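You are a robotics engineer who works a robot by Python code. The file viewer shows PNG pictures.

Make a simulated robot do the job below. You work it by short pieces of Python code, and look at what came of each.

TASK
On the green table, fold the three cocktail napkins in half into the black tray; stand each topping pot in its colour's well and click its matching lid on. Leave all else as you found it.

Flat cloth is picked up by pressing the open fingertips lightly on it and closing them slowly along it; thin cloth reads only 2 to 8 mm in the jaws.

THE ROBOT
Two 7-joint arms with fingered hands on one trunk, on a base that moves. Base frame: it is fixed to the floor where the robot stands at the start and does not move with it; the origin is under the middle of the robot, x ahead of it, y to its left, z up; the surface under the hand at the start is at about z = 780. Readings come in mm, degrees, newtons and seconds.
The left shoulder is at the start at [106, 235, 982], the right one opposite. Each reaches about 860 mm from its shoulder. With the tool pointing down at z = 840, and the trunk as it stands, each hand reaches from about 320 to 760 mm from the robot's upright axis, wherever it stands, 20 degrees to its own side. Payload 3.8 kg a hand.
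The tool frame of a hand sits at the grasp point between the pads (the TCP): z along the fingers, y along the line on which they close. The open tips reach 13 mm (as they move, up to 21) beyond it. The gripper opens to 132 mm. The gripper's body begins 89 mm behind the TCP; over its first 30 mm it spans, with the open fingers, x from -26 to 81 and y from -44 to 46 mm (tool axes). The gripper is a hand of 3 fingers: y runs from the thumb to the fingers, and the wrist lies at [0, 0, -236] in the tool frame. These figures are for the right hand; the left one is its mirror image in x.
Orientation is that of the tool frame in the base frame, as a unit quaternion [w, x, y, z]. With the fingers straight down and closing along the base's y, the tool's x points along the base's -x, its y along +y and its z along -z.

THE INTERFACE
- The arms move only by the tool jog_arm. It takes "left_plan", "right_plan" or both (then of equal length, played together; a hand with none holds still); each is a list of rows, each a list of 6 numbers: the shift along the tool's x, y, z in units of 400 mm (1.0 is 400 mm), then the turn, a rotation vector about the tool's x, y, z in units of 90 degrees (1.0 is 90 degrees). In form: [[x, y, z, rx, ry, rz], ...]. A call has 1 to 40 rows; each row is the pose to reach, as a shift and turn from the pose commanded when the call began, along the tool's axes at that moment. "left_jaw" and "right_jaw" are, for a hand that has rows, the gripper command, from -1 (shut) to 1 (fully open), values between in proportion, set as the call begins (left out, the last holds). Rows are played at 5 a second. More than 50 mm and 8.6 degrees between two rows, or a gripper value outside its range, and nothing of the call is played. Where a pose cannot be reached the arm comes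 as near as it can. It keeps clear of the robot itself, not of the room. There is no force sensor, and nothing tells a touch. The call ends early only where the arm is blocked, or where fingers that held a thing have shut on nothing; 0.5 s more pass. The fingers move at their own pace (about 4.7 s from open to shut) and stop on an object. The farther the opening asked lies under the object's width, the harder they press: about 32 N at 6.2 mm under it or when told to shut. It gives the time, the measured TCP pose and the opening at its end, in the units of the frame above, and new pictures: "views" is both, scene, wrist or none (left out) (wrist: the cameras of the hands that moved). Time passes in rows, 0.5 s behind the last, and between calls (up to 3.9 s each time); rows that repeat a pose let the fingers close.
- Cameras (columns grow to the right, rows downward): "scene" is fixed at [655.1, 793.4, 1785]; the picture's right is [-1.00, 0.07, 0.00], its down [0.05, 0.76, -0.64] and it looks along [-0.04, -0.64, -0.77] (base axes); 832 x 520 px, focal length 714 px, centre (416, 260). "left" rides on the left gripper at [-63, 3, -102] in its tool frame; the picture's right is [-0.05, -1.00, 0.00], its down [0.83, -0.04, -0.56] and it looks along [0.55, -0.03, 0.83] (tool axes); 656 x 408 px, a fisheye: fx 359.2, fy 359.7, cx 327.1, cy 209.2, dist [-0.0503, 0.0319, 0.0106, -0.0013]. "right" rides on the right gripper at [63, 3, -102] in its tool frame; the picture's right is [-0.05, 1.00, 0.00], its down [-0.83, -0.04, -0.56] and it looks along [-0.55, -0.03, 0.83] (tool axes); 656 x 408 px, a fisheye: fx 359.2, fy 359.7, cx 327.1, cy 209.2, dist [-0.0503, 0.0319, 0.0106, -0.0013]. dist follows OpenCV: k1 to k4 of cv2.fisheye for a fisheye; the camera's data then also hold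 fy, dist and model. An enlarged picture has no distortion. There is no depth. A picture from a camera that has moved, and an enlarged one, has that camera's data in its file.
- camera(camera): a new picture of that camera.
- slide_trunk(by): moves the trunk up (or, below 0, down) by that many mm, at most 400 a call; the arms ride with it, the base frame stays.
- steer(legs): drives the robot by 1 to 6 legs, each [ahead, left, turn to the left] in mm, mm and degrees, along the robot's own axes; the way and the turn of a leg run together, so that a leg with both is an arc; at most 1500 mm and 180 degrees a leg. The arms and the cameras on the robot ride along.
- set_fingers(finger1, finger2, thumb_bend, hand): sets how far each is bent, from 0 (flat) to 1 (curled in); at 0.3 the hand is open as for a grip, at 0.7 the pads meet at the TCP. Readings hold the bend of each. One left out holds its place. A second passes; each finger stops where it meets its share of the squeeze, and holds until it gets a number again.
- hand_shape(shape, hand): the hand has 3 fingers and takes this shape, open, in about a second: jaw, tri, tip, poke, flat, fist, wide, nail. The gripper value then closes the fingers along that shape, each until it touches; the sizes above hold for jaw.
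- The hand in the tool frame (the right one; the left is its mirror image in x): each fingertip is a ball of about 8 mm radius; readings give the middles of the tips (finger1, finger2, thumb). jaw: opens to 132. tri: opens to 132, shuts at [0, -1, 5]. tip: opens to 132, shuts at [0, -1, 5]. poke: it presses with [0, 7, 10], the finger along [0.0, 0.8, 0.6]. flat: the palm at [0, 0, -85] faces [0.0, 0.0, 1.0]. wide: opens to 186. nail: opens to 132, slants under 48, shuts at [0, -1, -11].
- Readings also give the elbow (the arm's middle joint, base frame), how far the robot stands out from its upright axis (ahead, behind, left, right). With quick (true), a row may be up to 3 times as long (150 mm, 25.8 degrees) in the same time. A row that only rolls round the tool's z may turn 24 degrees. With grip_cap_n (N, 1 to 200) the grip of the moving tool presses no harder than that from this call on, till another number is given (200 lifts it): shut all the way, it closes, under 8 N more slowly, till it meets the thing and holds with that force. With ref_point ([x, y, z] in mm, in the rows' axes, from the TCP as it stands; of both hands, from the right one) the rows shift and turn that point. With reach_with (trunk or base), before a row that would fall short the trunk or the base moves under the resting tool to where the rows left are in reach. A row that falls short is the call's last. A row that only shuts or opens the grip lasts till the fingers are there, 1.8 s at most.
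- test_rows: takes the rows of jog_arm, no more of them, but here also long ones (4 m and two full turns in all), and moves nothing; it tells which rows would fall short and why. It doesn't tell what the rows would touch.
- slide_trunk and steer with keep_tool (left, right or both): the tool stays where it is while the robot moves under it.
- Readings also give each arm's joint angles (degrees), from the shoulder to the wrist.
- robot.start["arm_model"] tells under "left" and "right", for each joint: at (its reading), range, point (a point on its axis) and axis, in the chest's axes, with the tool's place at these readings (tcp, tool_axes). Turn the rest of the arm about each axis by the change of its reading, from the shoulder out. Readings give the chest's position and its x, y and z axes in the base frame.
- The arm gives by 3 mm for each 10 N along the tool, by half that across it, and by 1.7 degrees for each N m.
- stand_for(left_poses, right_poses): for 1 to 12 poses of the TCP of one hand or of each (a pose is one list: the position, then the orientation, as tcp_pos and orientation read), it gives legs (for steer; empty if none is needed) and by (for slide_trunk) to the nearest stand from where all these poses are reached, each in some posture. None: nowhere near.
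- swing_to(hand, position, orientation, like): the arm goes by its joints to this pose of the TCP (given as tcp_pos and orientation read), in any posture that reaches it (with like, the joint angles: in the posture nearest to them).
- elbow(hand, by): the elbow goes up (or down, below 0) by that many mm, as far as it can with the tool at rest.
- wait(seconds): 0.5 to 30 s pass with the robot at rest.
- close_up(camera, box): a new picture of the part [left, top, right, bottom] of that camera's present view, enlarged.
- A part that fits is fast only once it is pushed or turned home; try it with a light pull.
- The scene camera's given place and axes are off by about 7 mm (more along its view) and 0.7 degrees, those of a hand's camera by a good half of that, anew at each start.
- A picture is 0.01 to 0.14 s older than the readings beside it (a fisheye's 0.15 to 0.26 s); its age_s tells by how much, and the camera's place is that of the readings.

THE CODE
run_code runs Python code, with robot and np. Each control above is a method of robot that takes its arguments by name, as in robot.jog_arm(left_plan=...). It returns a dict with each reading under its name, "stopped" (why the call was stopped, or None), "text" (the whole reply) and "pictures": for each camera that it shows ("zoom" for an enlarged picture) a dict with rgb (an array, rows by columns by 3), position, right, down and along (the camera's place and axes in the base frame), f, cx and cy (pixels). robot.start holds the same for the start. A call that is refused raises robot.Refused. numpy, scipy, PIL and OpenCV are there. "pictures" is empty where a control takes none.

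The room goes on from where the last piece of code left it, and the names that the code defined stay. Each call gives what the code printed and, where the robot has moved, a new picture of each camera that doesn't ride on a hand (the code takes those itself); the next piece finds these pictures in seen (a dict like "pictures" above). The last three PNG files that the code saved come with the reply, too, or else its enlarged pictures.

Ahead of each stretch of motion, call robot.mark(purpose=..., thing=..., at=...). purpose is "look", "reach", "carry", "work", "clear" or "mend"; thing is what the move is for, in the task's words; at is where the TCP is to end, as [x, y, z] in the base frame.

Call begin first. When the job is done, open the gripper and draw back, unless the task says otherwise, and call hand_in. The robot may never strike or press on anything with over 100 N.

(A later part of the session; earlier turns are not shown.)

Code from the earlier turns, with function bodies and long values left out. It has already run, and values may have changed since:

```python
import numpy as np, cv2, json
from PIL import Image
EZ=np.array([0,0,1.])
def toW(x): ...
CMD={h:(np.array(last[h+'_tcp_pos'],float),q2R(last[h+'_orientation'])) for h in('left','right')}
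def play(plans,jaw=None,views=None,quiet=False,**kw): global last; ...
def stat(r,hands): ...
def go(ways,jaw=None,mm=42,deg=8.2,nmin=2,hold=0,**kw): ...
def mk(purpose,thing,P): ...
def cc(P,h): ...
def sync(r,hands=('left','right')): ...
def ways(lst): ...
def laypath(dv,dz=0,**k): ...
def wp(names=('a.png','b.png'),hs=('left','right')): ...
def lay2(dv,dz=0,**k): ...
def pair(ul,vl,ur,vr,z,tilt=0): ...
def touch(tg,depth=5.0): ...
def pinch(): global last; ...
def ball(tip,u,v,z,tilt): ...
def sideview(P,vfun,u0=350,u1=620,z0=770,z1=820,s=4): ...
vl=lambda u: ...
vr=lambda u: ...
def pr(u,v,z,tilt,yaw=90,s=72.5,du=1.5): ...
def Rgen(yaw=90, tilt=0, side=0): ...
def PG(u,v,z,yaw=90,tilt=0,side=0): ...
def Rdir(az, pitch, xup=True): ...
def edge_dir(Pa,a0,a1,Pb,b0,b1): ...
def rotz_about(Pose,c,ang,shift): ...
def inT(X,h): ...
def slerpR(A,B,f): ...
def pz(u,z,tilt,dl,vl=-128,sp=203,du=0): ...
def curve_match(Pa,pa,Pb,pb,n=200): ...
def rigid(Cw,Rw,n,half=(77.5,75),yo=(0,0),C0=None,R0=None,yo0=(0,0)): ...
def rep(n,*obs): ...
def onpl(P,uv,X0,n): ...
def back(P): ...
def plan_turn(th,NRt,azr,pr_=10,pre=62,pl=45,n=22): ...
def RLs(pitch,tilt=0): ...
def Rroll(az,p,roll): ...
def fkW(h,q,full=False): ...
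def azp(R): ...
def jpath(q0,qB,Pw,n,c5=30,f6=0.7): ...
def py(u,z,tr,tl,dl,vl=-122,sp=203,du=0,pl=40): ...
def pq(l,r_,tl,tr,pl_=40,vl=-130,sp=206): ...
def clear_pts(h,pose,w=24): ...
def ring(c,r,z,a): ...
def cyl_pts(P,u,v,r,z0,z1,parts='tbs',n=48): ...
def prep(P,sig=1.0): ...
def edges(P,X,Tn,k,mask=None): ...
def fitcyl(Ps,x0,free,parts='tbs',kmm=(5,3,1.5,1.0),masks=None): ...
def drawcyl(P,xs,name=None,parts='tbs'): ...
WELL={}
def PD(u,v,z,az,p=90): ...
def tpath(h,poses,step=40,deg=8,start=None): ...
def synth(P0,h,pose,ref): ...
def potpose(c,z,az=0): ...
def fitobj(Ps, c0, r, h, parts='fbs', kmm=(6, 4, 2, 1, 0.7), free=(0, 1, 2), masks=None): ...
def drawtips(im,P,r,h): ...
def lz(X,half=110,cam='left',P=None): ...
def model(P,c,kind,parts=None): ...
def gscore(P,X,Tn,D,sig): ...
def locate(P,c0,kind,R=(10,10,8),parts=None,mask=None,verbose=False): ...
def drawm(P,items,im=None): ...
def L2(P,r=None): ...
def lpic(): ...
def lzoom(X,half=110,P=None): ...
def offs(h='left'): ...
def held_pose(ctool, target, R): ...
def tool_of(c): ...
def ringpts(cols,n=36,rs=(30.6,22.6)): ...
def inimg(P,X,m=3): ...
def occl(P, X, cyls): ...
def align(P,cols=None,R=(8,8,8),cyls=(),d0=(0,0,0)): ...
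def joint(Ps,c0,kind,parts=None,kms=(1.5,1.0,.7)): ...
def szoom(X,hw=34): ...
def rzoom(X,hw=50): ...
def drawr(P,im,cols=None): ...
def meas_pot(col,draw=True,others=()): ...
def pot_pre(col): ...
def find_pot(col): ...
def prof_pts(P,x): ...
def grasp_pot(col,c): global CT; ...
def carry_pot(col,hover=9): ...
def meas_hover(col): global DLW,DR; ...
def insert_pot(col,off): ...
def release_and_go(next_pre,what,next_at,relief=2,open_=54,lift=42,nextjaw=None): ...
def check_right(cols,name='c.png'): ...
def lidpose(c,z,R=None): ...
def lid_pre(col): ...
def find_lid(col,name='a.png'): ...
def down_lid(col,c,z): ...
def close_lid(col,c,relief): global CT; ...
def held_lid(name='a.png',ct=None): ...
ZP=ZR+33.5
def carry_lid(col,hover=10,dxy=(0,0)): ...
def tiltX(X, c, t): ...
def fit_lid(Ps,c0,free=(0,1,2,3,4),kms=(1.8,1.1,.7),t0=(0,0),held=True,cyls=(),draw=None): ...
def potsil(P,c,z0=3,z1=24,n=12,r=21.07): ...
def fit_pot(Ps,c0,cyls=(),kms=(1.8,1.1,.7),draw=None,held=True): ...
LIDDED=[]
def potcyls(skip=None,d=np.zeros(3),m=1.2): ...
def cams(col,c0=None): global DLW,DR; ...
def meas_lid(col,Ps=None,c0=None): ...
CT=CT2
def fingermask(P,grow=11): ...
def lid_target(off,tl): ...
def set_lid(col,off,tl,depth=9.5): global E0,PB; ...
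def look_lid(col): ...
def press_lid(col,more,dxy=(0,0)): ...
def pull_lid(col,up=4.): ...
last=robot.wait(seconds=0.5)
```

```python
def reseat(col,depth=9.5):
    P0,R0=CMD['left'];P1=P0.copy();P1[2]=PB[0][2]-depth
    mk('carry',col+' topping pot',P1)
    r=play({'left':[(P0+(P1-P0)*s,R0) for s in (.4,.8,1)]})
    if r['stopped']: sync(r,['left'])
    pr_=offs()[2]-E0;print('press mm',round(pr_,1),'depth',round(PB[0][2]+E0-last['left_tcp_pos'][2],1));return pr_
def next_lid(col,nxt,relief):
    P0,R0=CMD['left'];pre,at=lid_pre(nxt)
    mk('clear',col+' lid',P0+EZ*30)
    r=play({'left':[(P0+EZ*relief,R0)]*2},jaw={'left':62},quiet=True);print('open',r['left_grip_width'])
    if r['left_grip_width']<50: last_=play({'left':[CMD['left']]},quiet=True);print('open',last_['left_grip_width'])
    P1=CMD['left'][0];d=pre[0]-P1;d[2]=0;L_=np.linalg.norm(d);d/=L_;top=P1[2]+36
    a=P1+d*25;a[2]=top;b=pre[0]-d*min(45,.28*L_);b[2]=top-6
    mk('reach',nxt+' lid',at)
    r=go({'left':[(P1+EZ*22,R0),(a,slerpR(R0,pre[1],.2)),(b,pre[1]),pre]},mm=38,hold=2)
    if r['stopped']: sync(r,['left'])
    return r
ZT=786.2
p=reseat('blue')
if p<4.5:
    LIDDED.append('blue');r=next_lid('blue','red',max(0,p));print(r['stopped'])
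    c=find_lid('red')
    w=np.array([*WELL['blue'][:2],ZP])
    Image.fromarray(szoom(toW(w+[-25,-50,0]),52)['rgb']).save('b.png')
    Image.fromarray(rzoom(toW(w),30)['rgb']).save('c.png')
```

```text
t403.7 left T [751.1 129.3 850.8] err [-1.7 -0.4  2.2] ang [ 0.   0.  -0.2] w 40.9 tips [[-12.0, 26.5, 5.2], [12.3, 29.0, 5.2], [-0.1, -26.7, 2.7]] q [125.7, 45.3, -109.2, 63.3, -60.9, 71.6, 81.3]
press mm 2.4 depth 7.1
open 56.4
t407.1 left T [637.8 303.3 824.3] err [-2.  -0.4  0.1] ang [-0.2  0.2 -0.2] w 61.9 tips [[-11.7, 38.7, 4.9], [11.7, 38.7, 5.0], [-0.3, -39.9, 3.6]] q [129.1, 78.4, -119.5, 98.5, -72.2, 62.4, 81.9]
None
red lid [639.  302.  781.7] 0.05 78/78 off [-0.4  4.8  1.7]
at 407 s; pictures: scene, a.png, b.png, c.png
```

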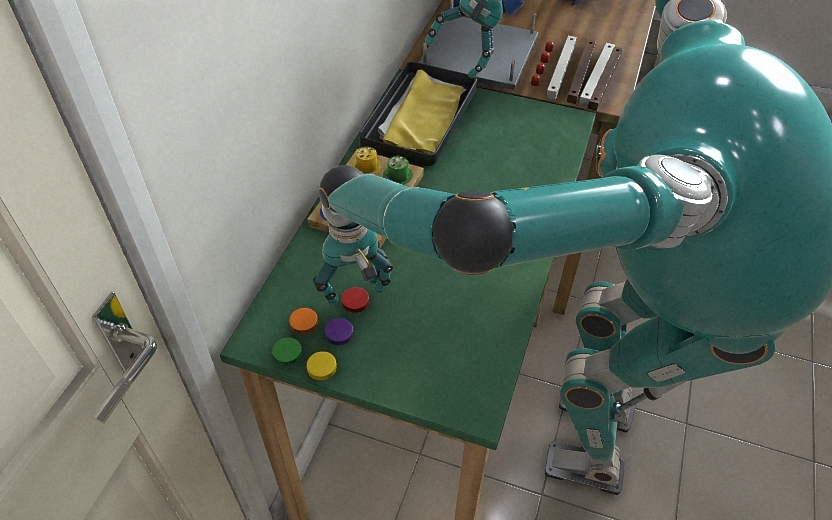

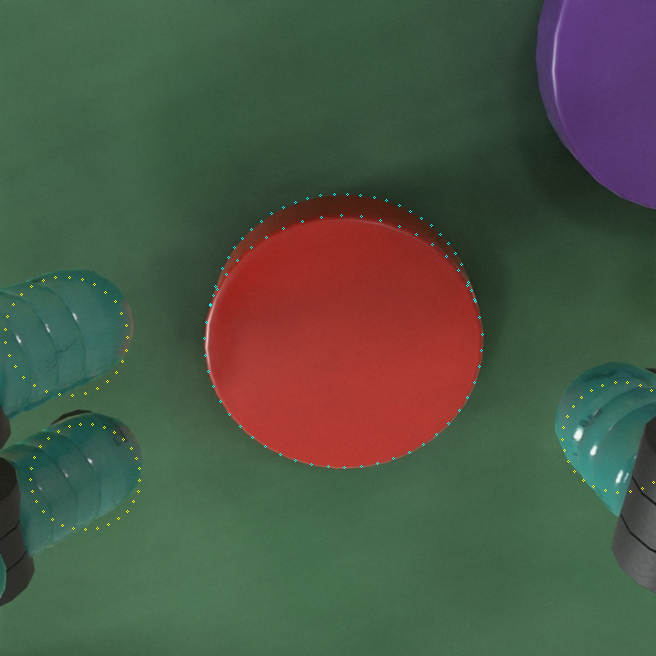

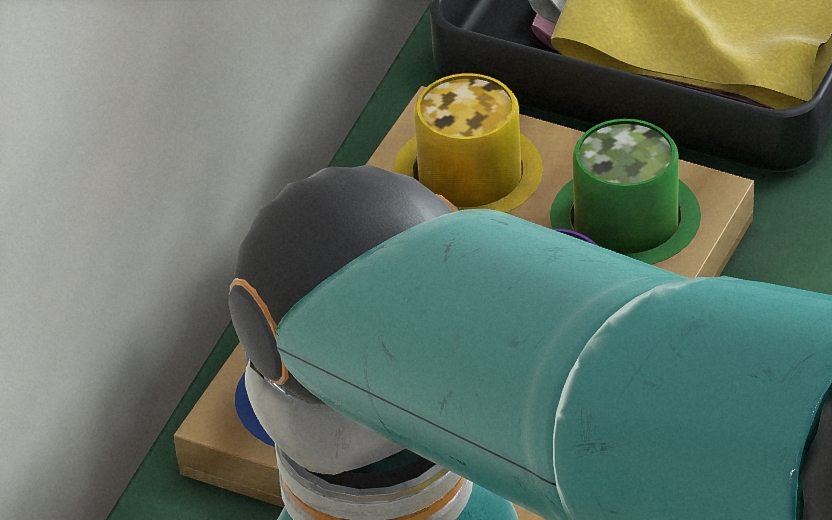

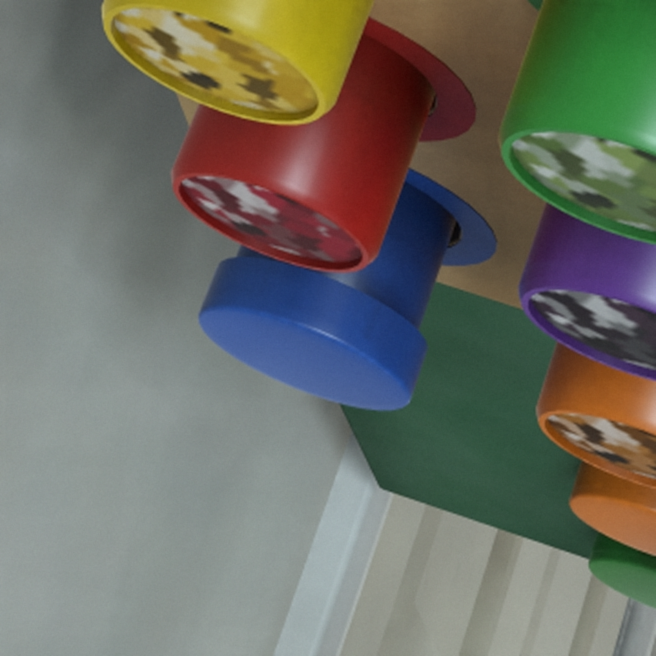

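```python
def lid_right(col,name='c.png'):
    w=np.array([*WELL[col][:2],ZP])
    zr0,dr,e3=align(rzoom(toW([715,50,810]),62),cyls=potcyls(),R=(2,2,2),d0=(2.8,7.5,4.5))
    zr=dict(rzoom(toW(w+dr),30));zr['position']=np.array(zr['position'])-toW(dr);im=Image.fromarray(zr['rgb'])
    cl,e,n=locate(zr,w+[0,0,-7.5],'lid',R=(3,0,3));p,e,n=fit_lid([zr],cl,free=(0,2,3,4),held=False,cyls=potcyls(col),draw=[im]);print(col,'lid by right cam',np.round(p-[*w,0,0],1),e,n,'reg',np.round(dr,1))
    if name: im.save(name)
    return p-[*w,0,0]
lid_right('blue')
def pick_lid(col,c):
    global CT
    t=down_lid(col,c,c[2]+17.0)
    P0,R0=CMD['left'];rel=max(0,t-0.3)
    r=play({'left':[(P0+EZ*rel,R0)]*4},jaw={'left':0},grip_cap_n=200)
    if r['stopped']: sync(r,['left'])
    CT=held_lid();return r,t
r,t=pick_lid('red',c)
```

```text
blue lid by right cam [ 1.6  0.  -8.3 -0.1 -0.2] 0.09 [77] reg [3.2 8.9 3.8]
t408.6 left T [639.9 302.5 799. ] err [-1.6 -0.2  0.4] ang [-0.1  0.1 -0.1] w 61.8 tips [[-11.7, 38.7, 4.9], [11.7, 38.7, 5.0], [-0.3, -39.9, 3.6]] q [125.9, 76.6, -119.6, 97.5, -73.5, 59.3, 82.4]
touch mm 0.3
t411.0 left T [639.7 302.7 798.7] err [-1.8 -0.1  0.1] ang [-0.2  0.2 -0.1] w 40.7 tips [[-12.3, 26.3, 5.0], [12.2, 28.0, 5.0], [0.0, -27.6, 3.0]] q [125.8, 76.6, -119.6, 97.5, -73.4, 59.3, 82.3]
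held lid [640.1 301.6 782.2] 0.05 66/78 CT [ 1.   0.5 16.5]
at 411 s; pictures: scene, c.png, a.png
```

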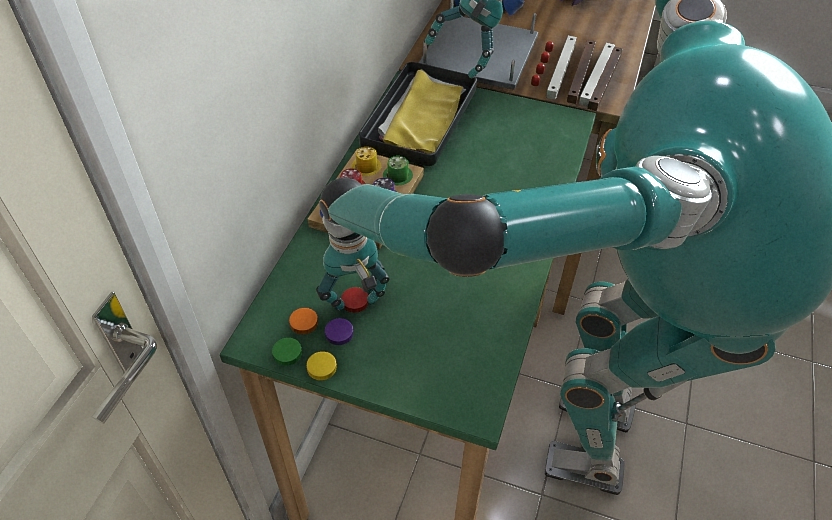

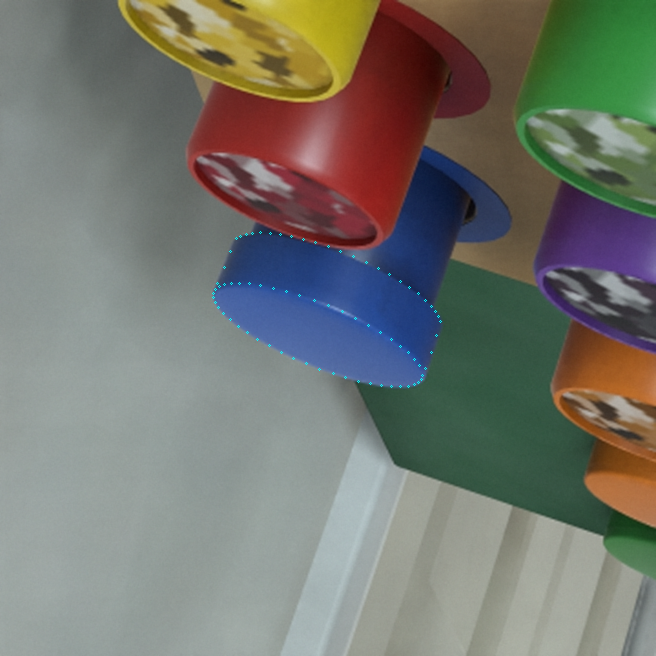

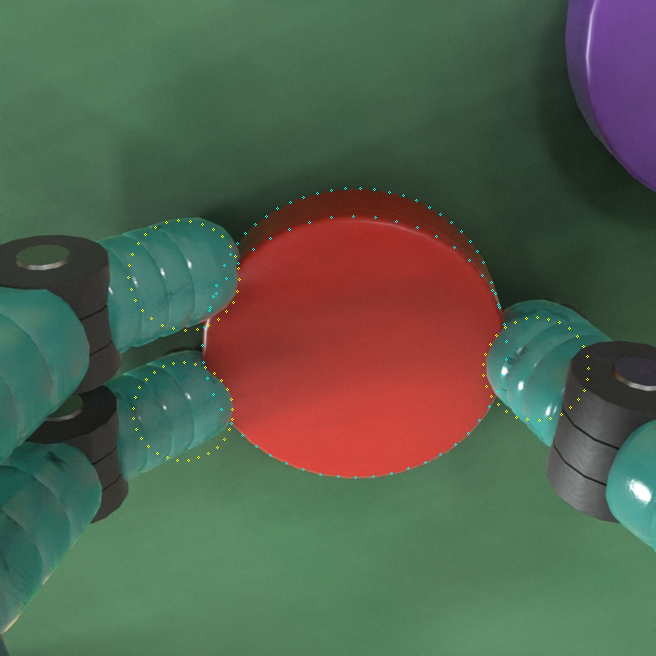

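```python
DLW=np.array([-1.3,7.5,6.4])
r=carry_lid('red',dxy=(-0.7,0.4));print(r['stopped'])
CT=held_lid(ct=CT)
off,tl=meas_lid('red')
```

```text
t414.1 left T [745.2  58.4 865.9] err [-2.7 -0.5 -0.6] ang [ 0.   0.1 -0.2] w 40.7 tips [[-12.3, 26.3, 5.0], [12.2, 28.0, 5.0], [0.0, -27.6, 3.0]] q [127.7, 36.3, -107.3, 59.0, -61.3, 74.8, 87.4]
None
held lid [745.7  57.  848.6] 0.08 69/78 CT [ 1.5  0.6 17.3]
rack: left [-2.2  7.7  6.8] [-2.   7.8  7. ] 0.11 scene [-0.2  0.1  0. ] 0.07 right [2.7 7.9 4.8] 0.17
left only [-0.7 -0.7  7.9] 0.07 69/78
lid [-0.2 -1.1  7.3  0.2 -1.3] 0.12 [54, 52, 37]
pot [-0.4 -0.4] 0.1 [12, 24, 16]
OFF [ 0.2 -0.7  7.3] tilt [ 0.2 -1.3]
at 414 s; pictures: scene, a.png, b.png, c.png
```

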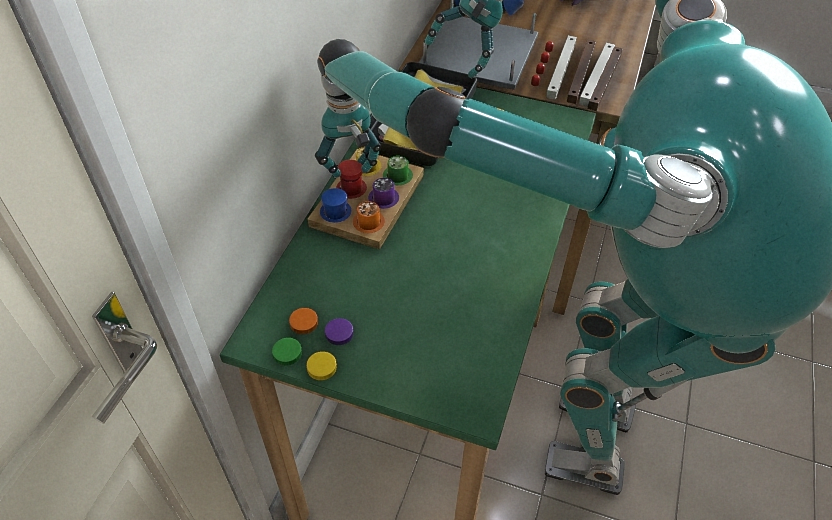

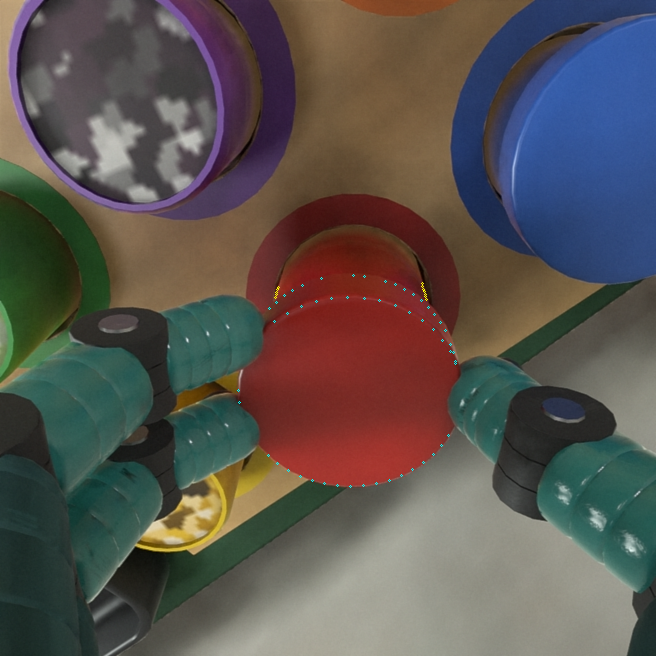

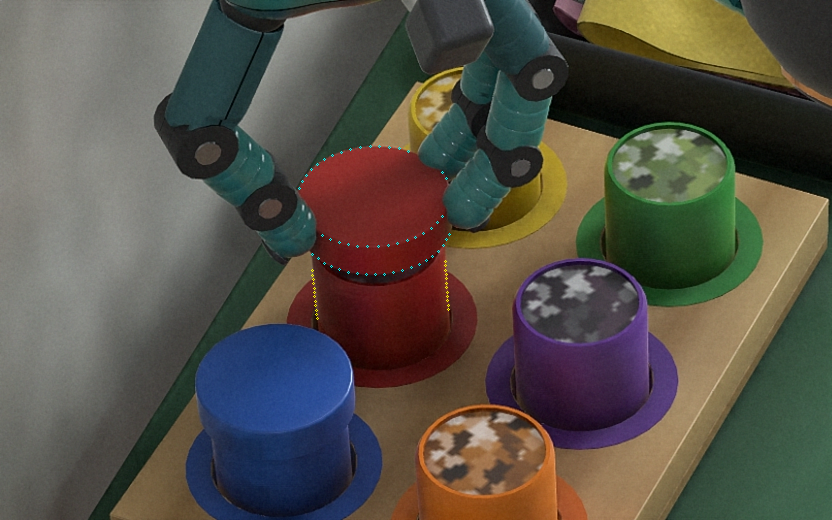

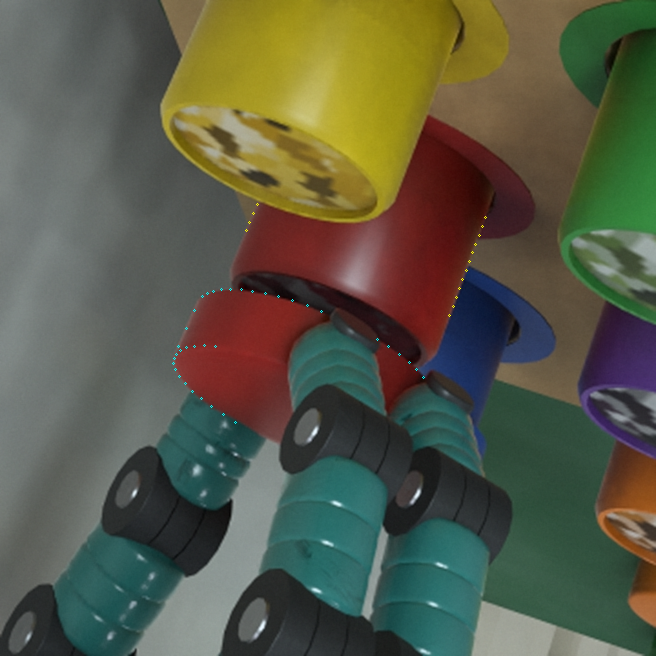

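```python
def set_press(col,off,tl,depth=16.5,hold=2):
    global E0,PB
    P1,R1=lid_target(off,tl);E0=offs()[2];D=off[2]+depth;PB=(P1-EZ*off[2],R1)
    mk('work',col+' lid',P1-EZ*(off[2]+8.3))
    zs=[2.5,off[2]-1.5,off[2]+2.5,off[2]+6.5]+list(np.linspace(off[2]+6.5,D,int(np.ceil((depth-6.5)/4.2))+1)[1:])+[D]*hold
    r=play({'left':[(P1-EZ*z,R1) for z in zs]})
    if r['stopped']: sync(r,['left'])
    pr_=offs()[2]-E0;print('press mm',round(pr_,1),'depth',round(depth-pr_,1));return pr_
p=set_press('red',off+[0.7,0,0],tl)
look_lid('red')
```

```text
t416.0 left T [745.7  59.4 849.6] err [-1.1 -0.6  6.9] ang [-0.3 -0.5 -0.2] w 40.9 tips [[-12.3, 26.3, 5.0], [12.2, 28.0, 5.0], [0.0, -27.6, 3.0]] q [127.2, 37.1, -109.1, 60.8, -60.3, 70.8, 87.3]
press mm 7.6 depth 8.9
rack: left [-1.6  7.7  7.1] [-1.4  7.7  7.3] 0.1 scene [-0.2  0.1  0. ] 0.08 right [3.1 8.  3.9] 0.17
left only [-1.   0.1 -6.7] 0.08 72/78 slip [-0.5  0.2  1.8]
lid [-0.4 -0.4 -7.9 -0.4  0.3] 0.11 [57, 51, 34]
at 416 s; pictures: scene, a.png, b.png, c.png
```

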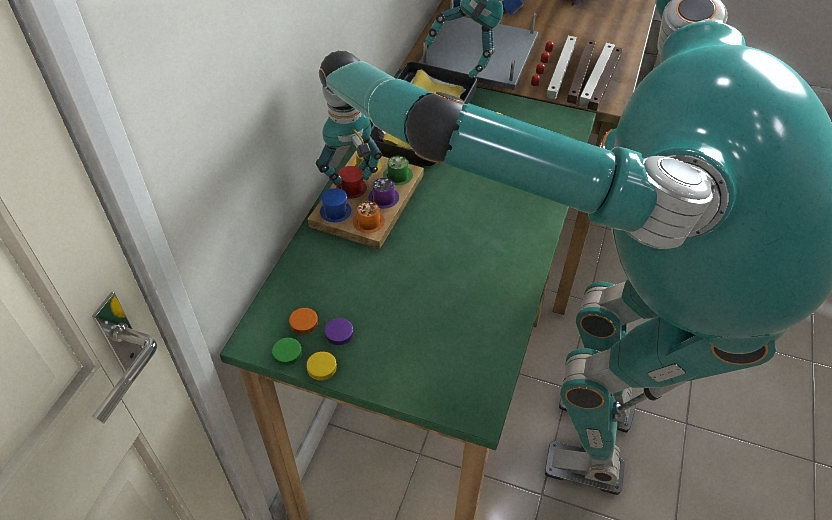

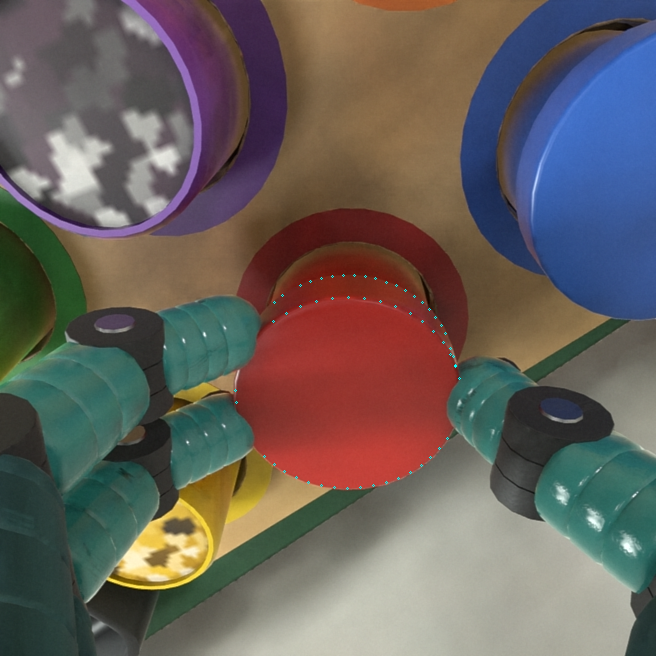

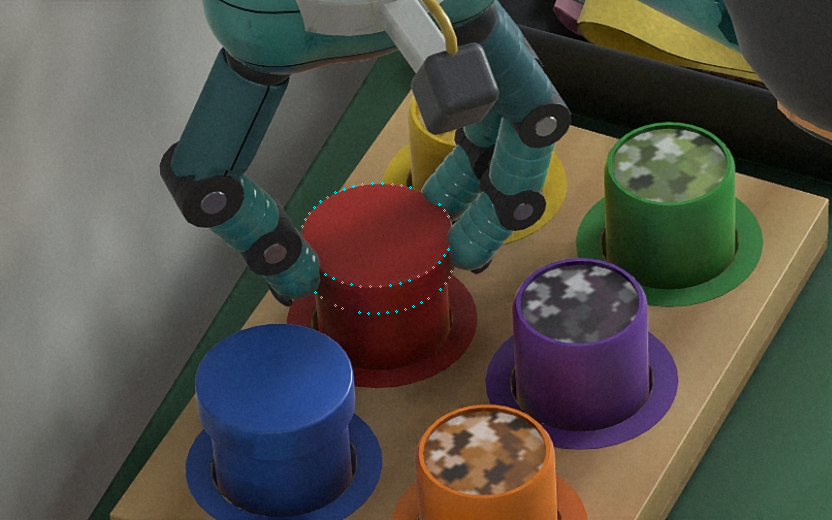

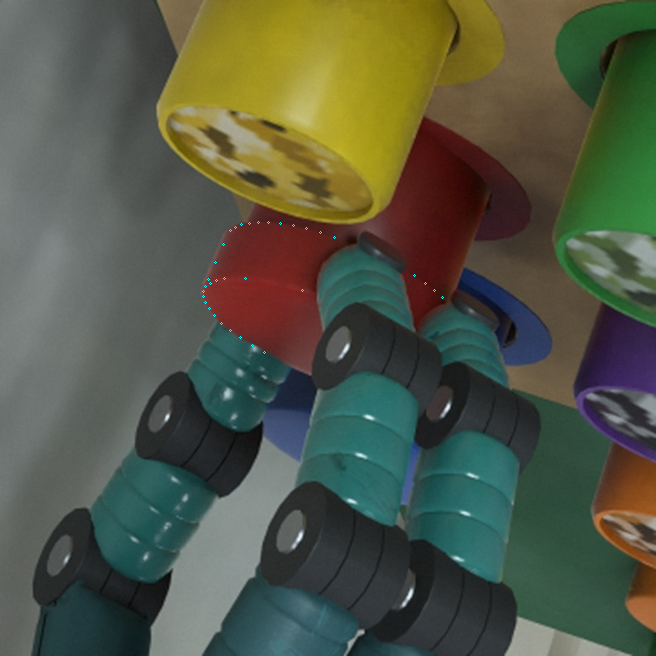

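```python
P0,R0=CMD['left'];P1=P0-EZ*6
mk('work','red lid',np.array(last['left_tcp_pos'])-EZ)
r=play({'left':[(P0-EZ*3.5,R0),(P1,R0),(P1,R0),(P1,R0)]})
if r['stopped']: sync(r,['left'])
print('press',offs()[2]-E0,'depth',PB[0][2]+E0-last['left_tcp_pos'][2]);look_lid('red')
```

```text
t416.9 left T [745.7  58.9 846. ] err [-1.1 -1.1  9.3] ang [-0.4 -0.4 -0.1] w 40.8 tips [[-12.2, 24.9, 3.2], [12.0, 27.7, 3.8], [0.0, -27.6, 3.0]] q [126.8, 37.0, -109.1, 60.6, -60.3, 70.5, 87.2]
press 9.972733546824315 depth 12.527266453175685
rack: left [-1.5  7.8  6.8] [-1.4  7.9  7.1] 0.12 scene [-0.2  0.1  0. ] 0.08 right [2.9 7.6 4.4] 0.16
left only [-0.9 -0.  -6.8] 0.06 74/78 slip [-0.4  0.9  5.2]
lid [-0.2 -0.5 -8.  -0.4  0.3] 0.12 [58, 49, 33]
at 417 s; pictures: scene, a.png, b.png, c.png
```

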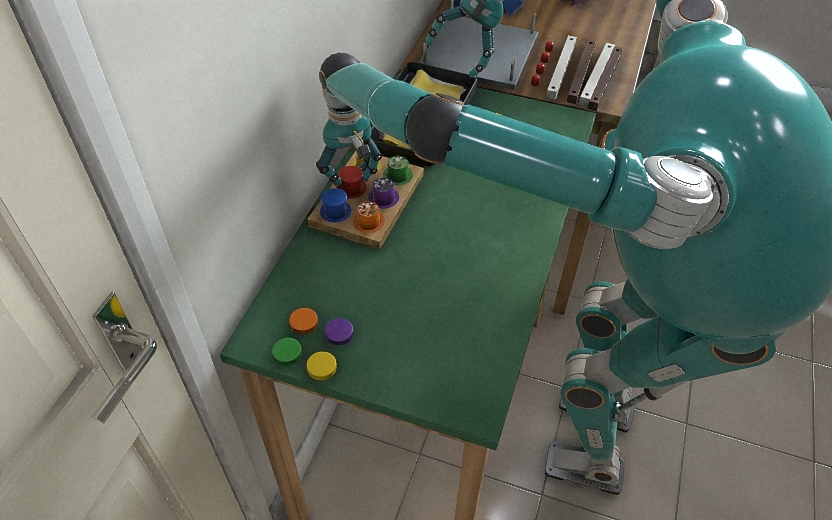

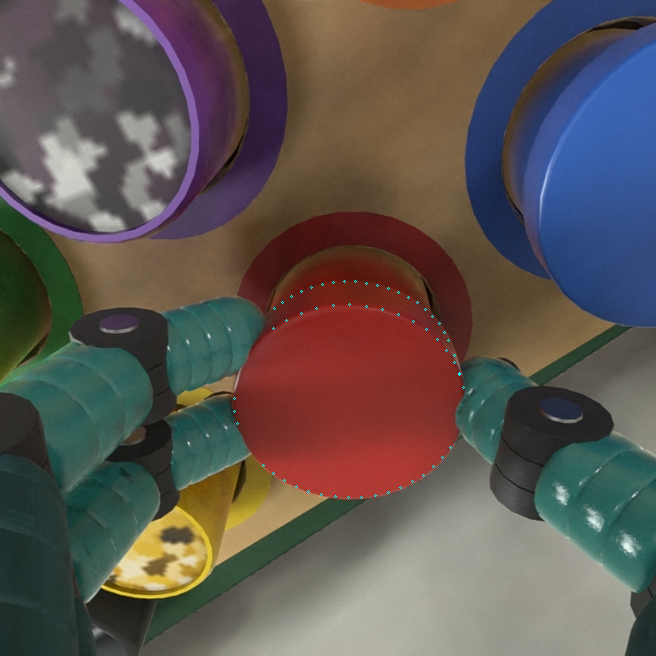

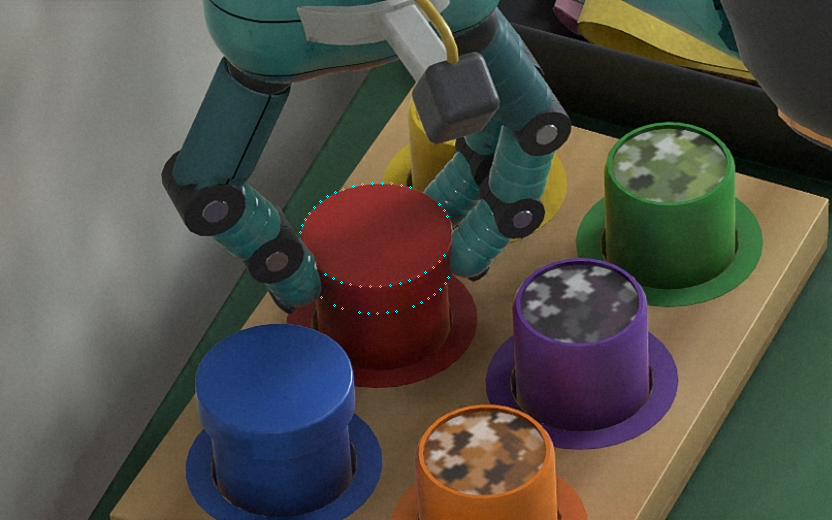

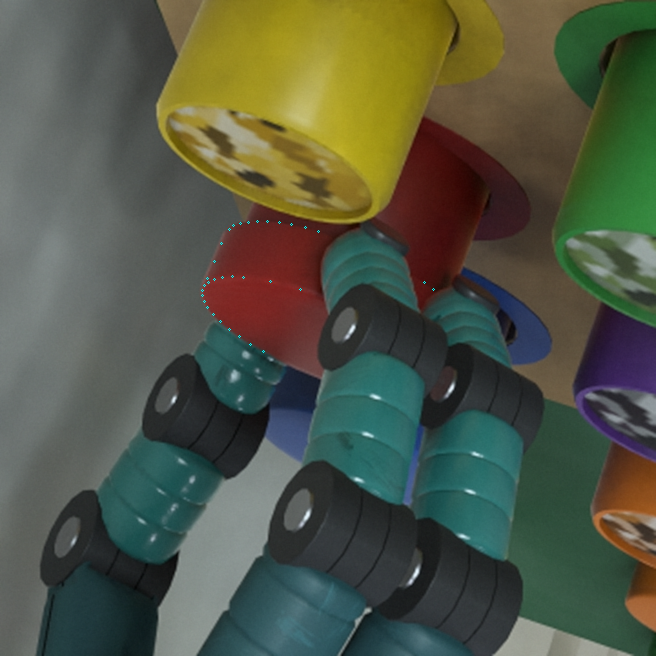

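```python
PB=(PB[0]-EZ*3.6,PB[1]);CT=CT-[0,0,3.6]
def pull_lid(col,up=4.):
    P0,R0=CMD['left'];P1=P0.copy();P1[2]=PB[0][2]+up
    mk('work',col+' lid',P1)
    r=play({'left':[(P0+(P1-P0)*s,R0) for s in (.4,.78,1,1,1)]})
    if r['stopped']: sync(r,['left'])
    return r
r=pull_lid('red',4.5);look_lid('red')
```

```text
t418.0 left T [745.1  59.5 859.6] err [-1.7 -0.5 -0.5] ang [-0.   0.  -0.2] w 40.7 tips [[-12.2, 24.9, 3.2], [12.0, 27.7, 3.8], [0.0, -27.6, 3.0]] q [128.1, 37.5, -108.7, 60.8, -59.9, 72.2, 87.2]
rack: left [-1.6  7.8  7.3] [-1.3  7.9  7.5] 0.13 scene [-0.2  0.1  0. ] 0.08 right [3.  7.7 4.1] 0.17
left only [-0.7  0.4  3.9] 0.1 70/78 slip [ 0.6  0.4 -0.8]
lid [-0.7  0.6  4.2  1.  -1.6] 0.11 [54, 51, 31]
at 418 s; pictures: scene, a.png, b.png, c.png
```

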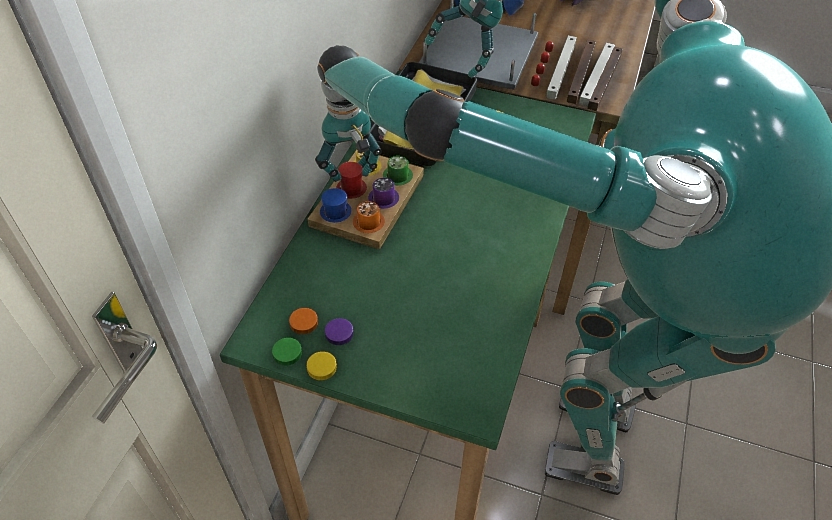

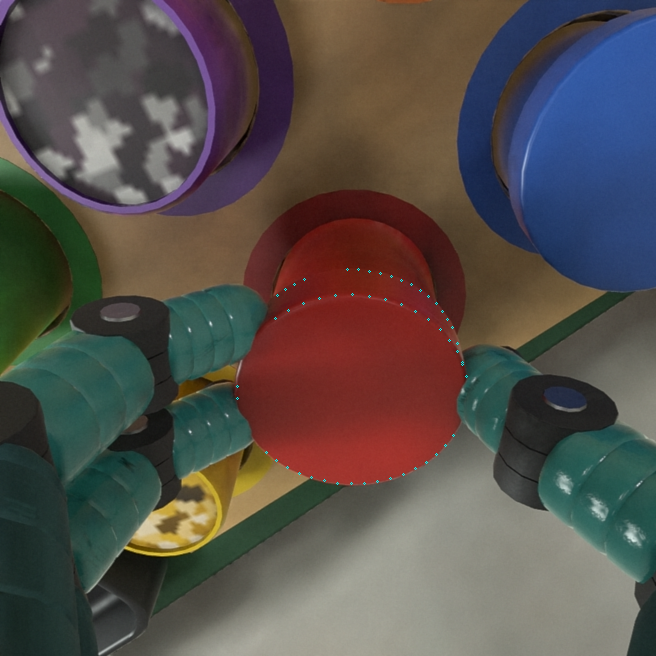

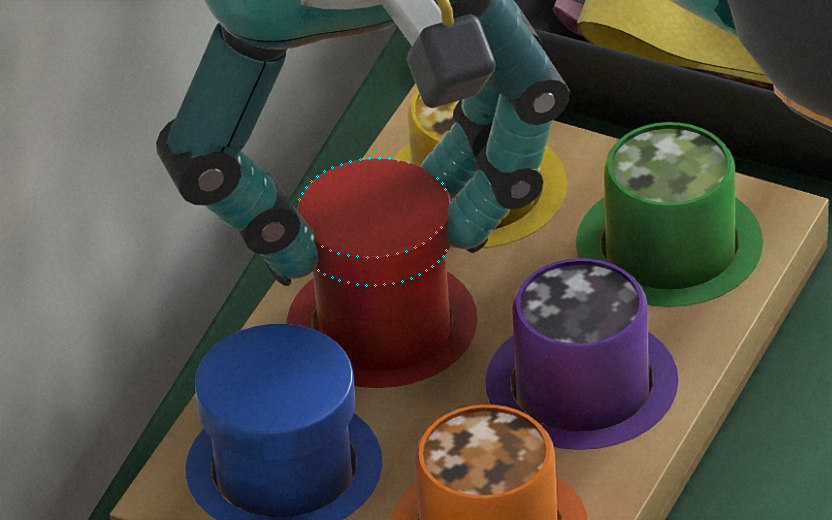

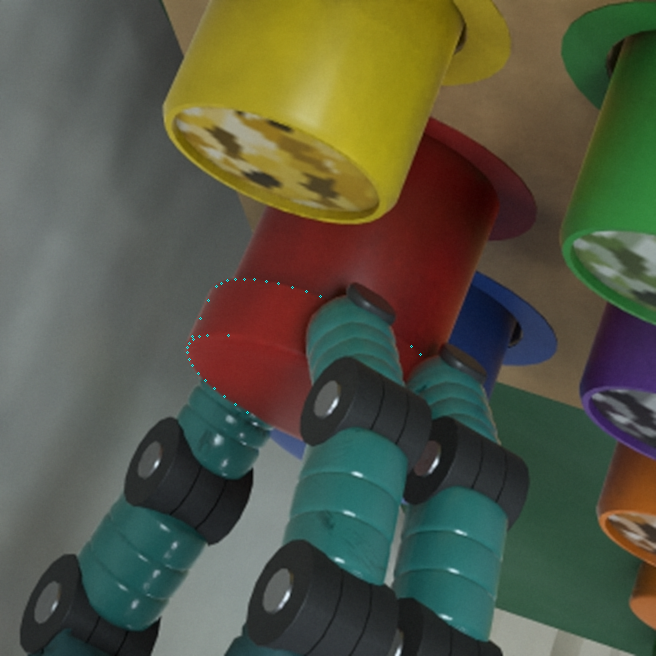

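```python
def reseat(col,depth=9.5,off=(0,0),tl=(0,0)):
    P0=CMD['left'][0];P1,R1=lid_target(off,tl);Pm=P1.copy();P1[2]=PB[0][2]-depth
    mk('carry',col+' topping pot',P1)
    r=play({'left':[(Pm+(P1-Pm)*s,R1) for s in (.25,.7,1)]})
    if r['stopped']: sync(r,['left'])
    pr_=offs()[2]-E0;print('press mm',round(pr_,1),'depth',round(PB[0][2]+E0-last['left_tcp_pos'][2],1));return pr_
p=reseat('red',9.2,(-0.5,0.6),(0.8,-1.4))
if p<4:
    LIDDED.append('red');r=next_lid('red','purple',max(0,p));print(r['stopped'])
    c=find_lid('purple');lid_right('red')
```

```text
t419.1 left T [745.2  59.1 846.7] err [-2.  -0.6  0.3] ang [-0.   0.3 -0.2] w 40.7 tips [[-12.2, 24.9, 3.2], [12.0, 27.7, 3.8], [0.0, -27.6, 3.0]] q [126.8, 38.2, -108.5, 62.2, -60.5, 69.6, 87.5]
press mm 1.0 depth 8.2
open 55.7
t423.3 left T [638.1 375.5 822.8] err [-1.8 -0.2 -1.4] ang [-0.1  0.2 -0.2] w 61.7 tips [[-12.3, 39.5, 5.0], [12.3, 38.8, 5.5], [0.5, -39.9, 4.5]] q [126.1, 84.7, -118.9, 93.2, -71.6, 64.1, 70.5]
None
purple lid [639.7 373.  782. ] 0.04 78/78 off [0.2 3.7 2. ]
red lid by right cam [-0.1  0.  -7.6 -0.2 -0.1] 0.09 [77] reg [3.5 9.3 3.5]
at 423 s; pictures: scene, a.png, c.png
```

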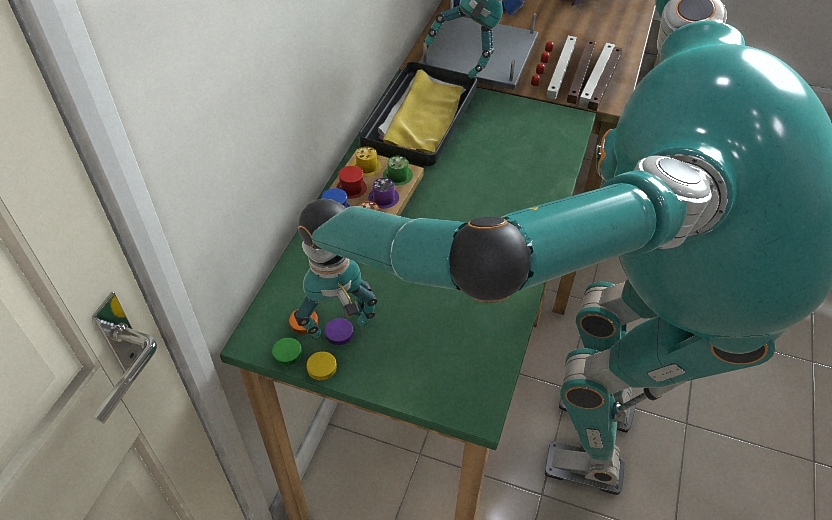

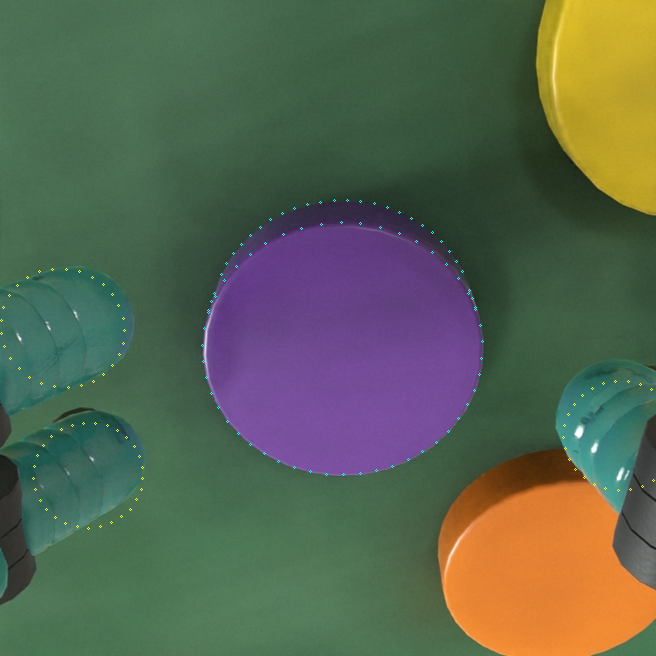

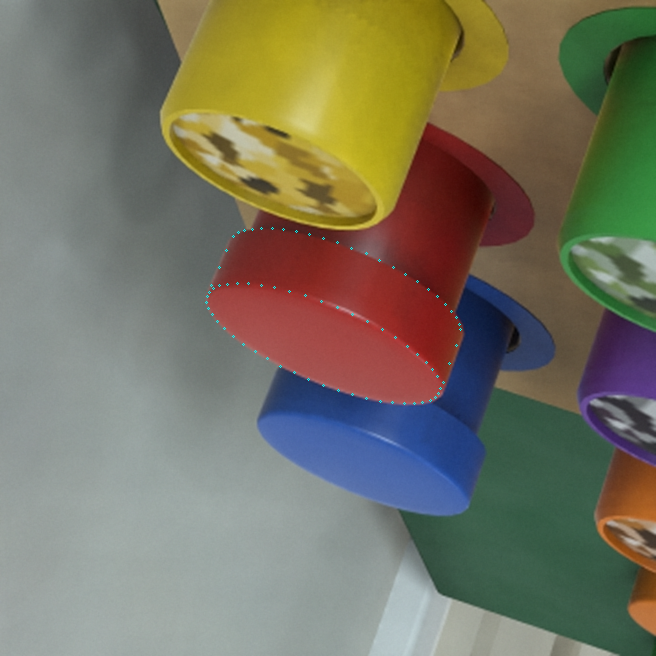

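```python
r,t=pick_lid('purple',c)
if 38<r['left_grip_width']<46 and 14<CT[2]<19.5:
    DLW=np.array([-1.0,7.8,6.4])
    r=carry_lid('purple',hover=11,dxy=(-0.7,0.4));print(r['stopped'])
    CT=held_lid(ct=CT)
    off,tl=meas_lid('purple')
```

```text
t424.7 left T [641.1 373.4 799.4] err [-0.9 -0.3 -1. ] ang [ 0.   0.1 -0.2] w 61.7 tips [[-12.3, 39.5, 5.0], [12.3, 38.8, 5.5], [0.5, -39.9, 4.5]] q [123.1, 82.8, -118.9, 92.2, -72.0, 61.0, 70.8]
touch mm 0.4
t426.7 left T [641.1 373.4 799.5] err [-0.9 -0.3 -1. ] ang [ 0.   0.1 -0.2] w 40.2 tips [[-11.9, 28.1, 4.6], [12.7, 28.4, 5.3], [-0.1, -28.2, 2.8]] q [123.1, 82.8, -118.9, 92.2, -72.1, 61.0, 70.8]
held lid [639.4 372.8 782.8] 0.06 67/78 CT [-0.7  1.6 16.7]
t430.2 left T [677.6  62.3 868.8] err [-1.5 -0.6  0. ] ang [-0.1  0.  -0.2] w 40.2 tips [[-11.9, 28.1, 4.6], [12.7, 28.4, 5.3], [-0.1, -28.2, 2.8]] q [132.7, 45.8, -109.3, 83.5, -64.3, 68.5, 100.9]
None
held lid [676.2  61.6 852.2] 0.05 67/78 CT [-0.5  1.5 16.6]
rack: left [-1.1  8.5  6.7] [-0.7  8.4  6.9] 0.13 scene [-0.1  0.1  0. ] 0.07 right [2.8 7.8 4.7] 0.18
left only [-1.4 -0.6 11.5] 0.08 68/78
lid [-0.3 -0.9 10.8 -0.2 -0.5] 0.15 [50, 48, 39]
pot [ 0.2 -0.8] 0.1 [11, 24, 18]
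OFF [-0.6 -0.1 10.8] tilt [-0.2 -0.5]
at 430 s; pictures: scene, a.png, b.png, c.png
```

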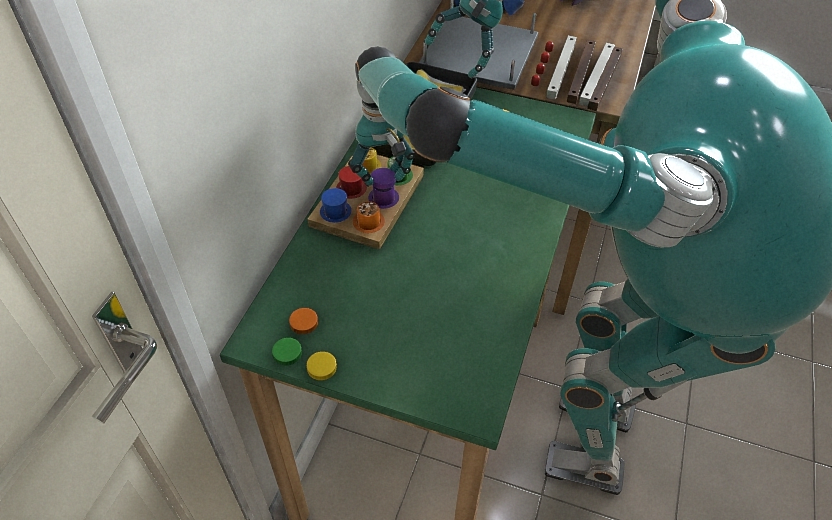

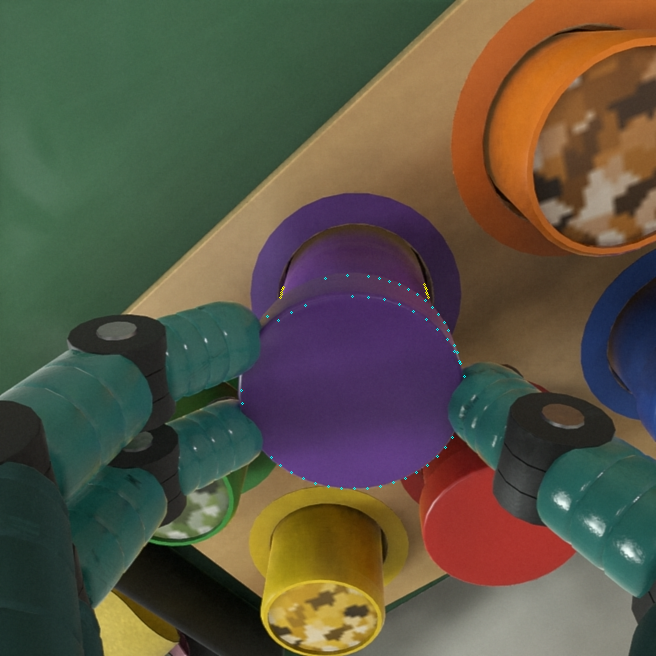

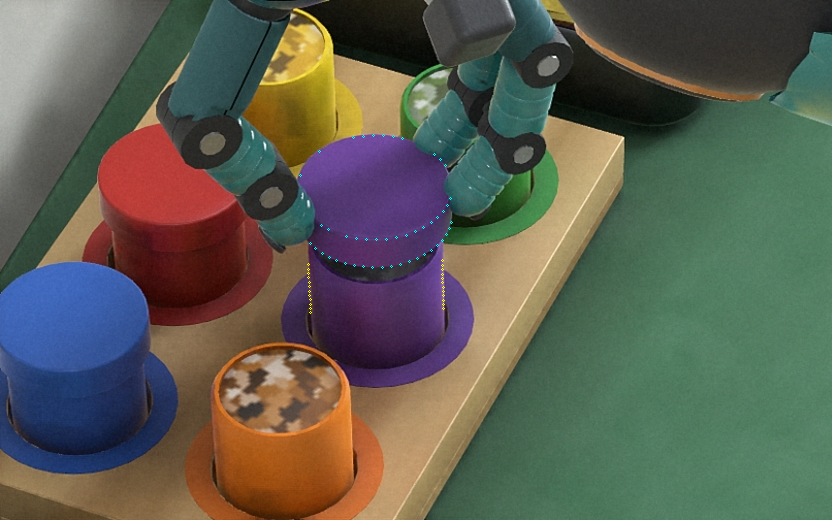

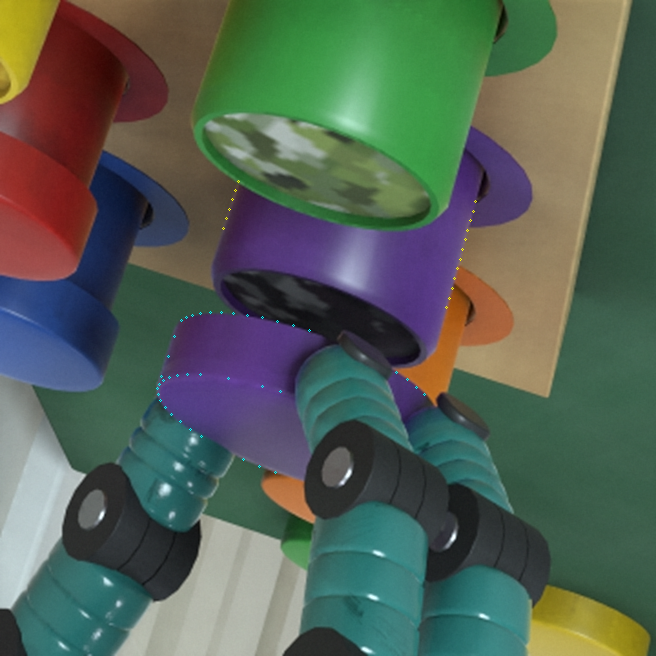

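```python
p=set_press('purple',off+[0.3,0,0],tl+[0,-0.3],depth=17,hold=1)
q=look_lid('purple')
if q[2]<-7.0:
    r=pull_lid('purple',4.0);q2=look_lid('purple')
```

```text
t431.9 left T [678.   62.6 848.2] err [-1.4 -0.6  7.2] ang [-0.2 -0.2 -0.1] w 40.4 tips [[-11.9, 28.1, 4.6], [12.7, 28.4, 5.3], [-0.1, -28.2, 2.8]] q [132.0, 45.4, -111.2, 83.5, -64.0, 65.4, 100.4]
press mm 7.2 depth 9.8
rack: left [-1.4  8.6  5.7] [-0.9  8.5  5.7] 0.12 scene [-0.2  0.1  0. ] 0.08 right [2.9 7.4 4.1] 0.16
left only [-1.  -0.5 -6.5] 0.06 73/78 slip [-0.3  0.2  1.2]
lid [-0.1 -0.8 -7.9 -0.7  0.1] 0.1 [59, 52, 38]
t433.0 left T [677.5  62.5 862.1] err [-1.9 -0.7  0.1] ang [-0.1  0.1 -0.2] w 40.4 tips [[-11.9, 28.1, 4.6], [12.7, 28.4, 5.3], [-0.1, -28.2, 2.8]] q [133.2, 45.9, -110.5, 83.7, -63.2, 67.1, 100.2]
rack: left [-1.8  8.7  7.1] [-1.4  8.7  7.3] 0.14 scene [-0.1  0.1  0. ] 0.08 right [3.1 7.4 4.3] 0.13
left only [-0.9 -0.5  4.6] 0.07 68/78 slip [-0.1  0.4  0.1]
lid [-0.2 -0.9  3.7  0.   0.9] 0.15 [60, 52, 36]
at 433 s; pictures: scene, a.png, b.png, c.png
```

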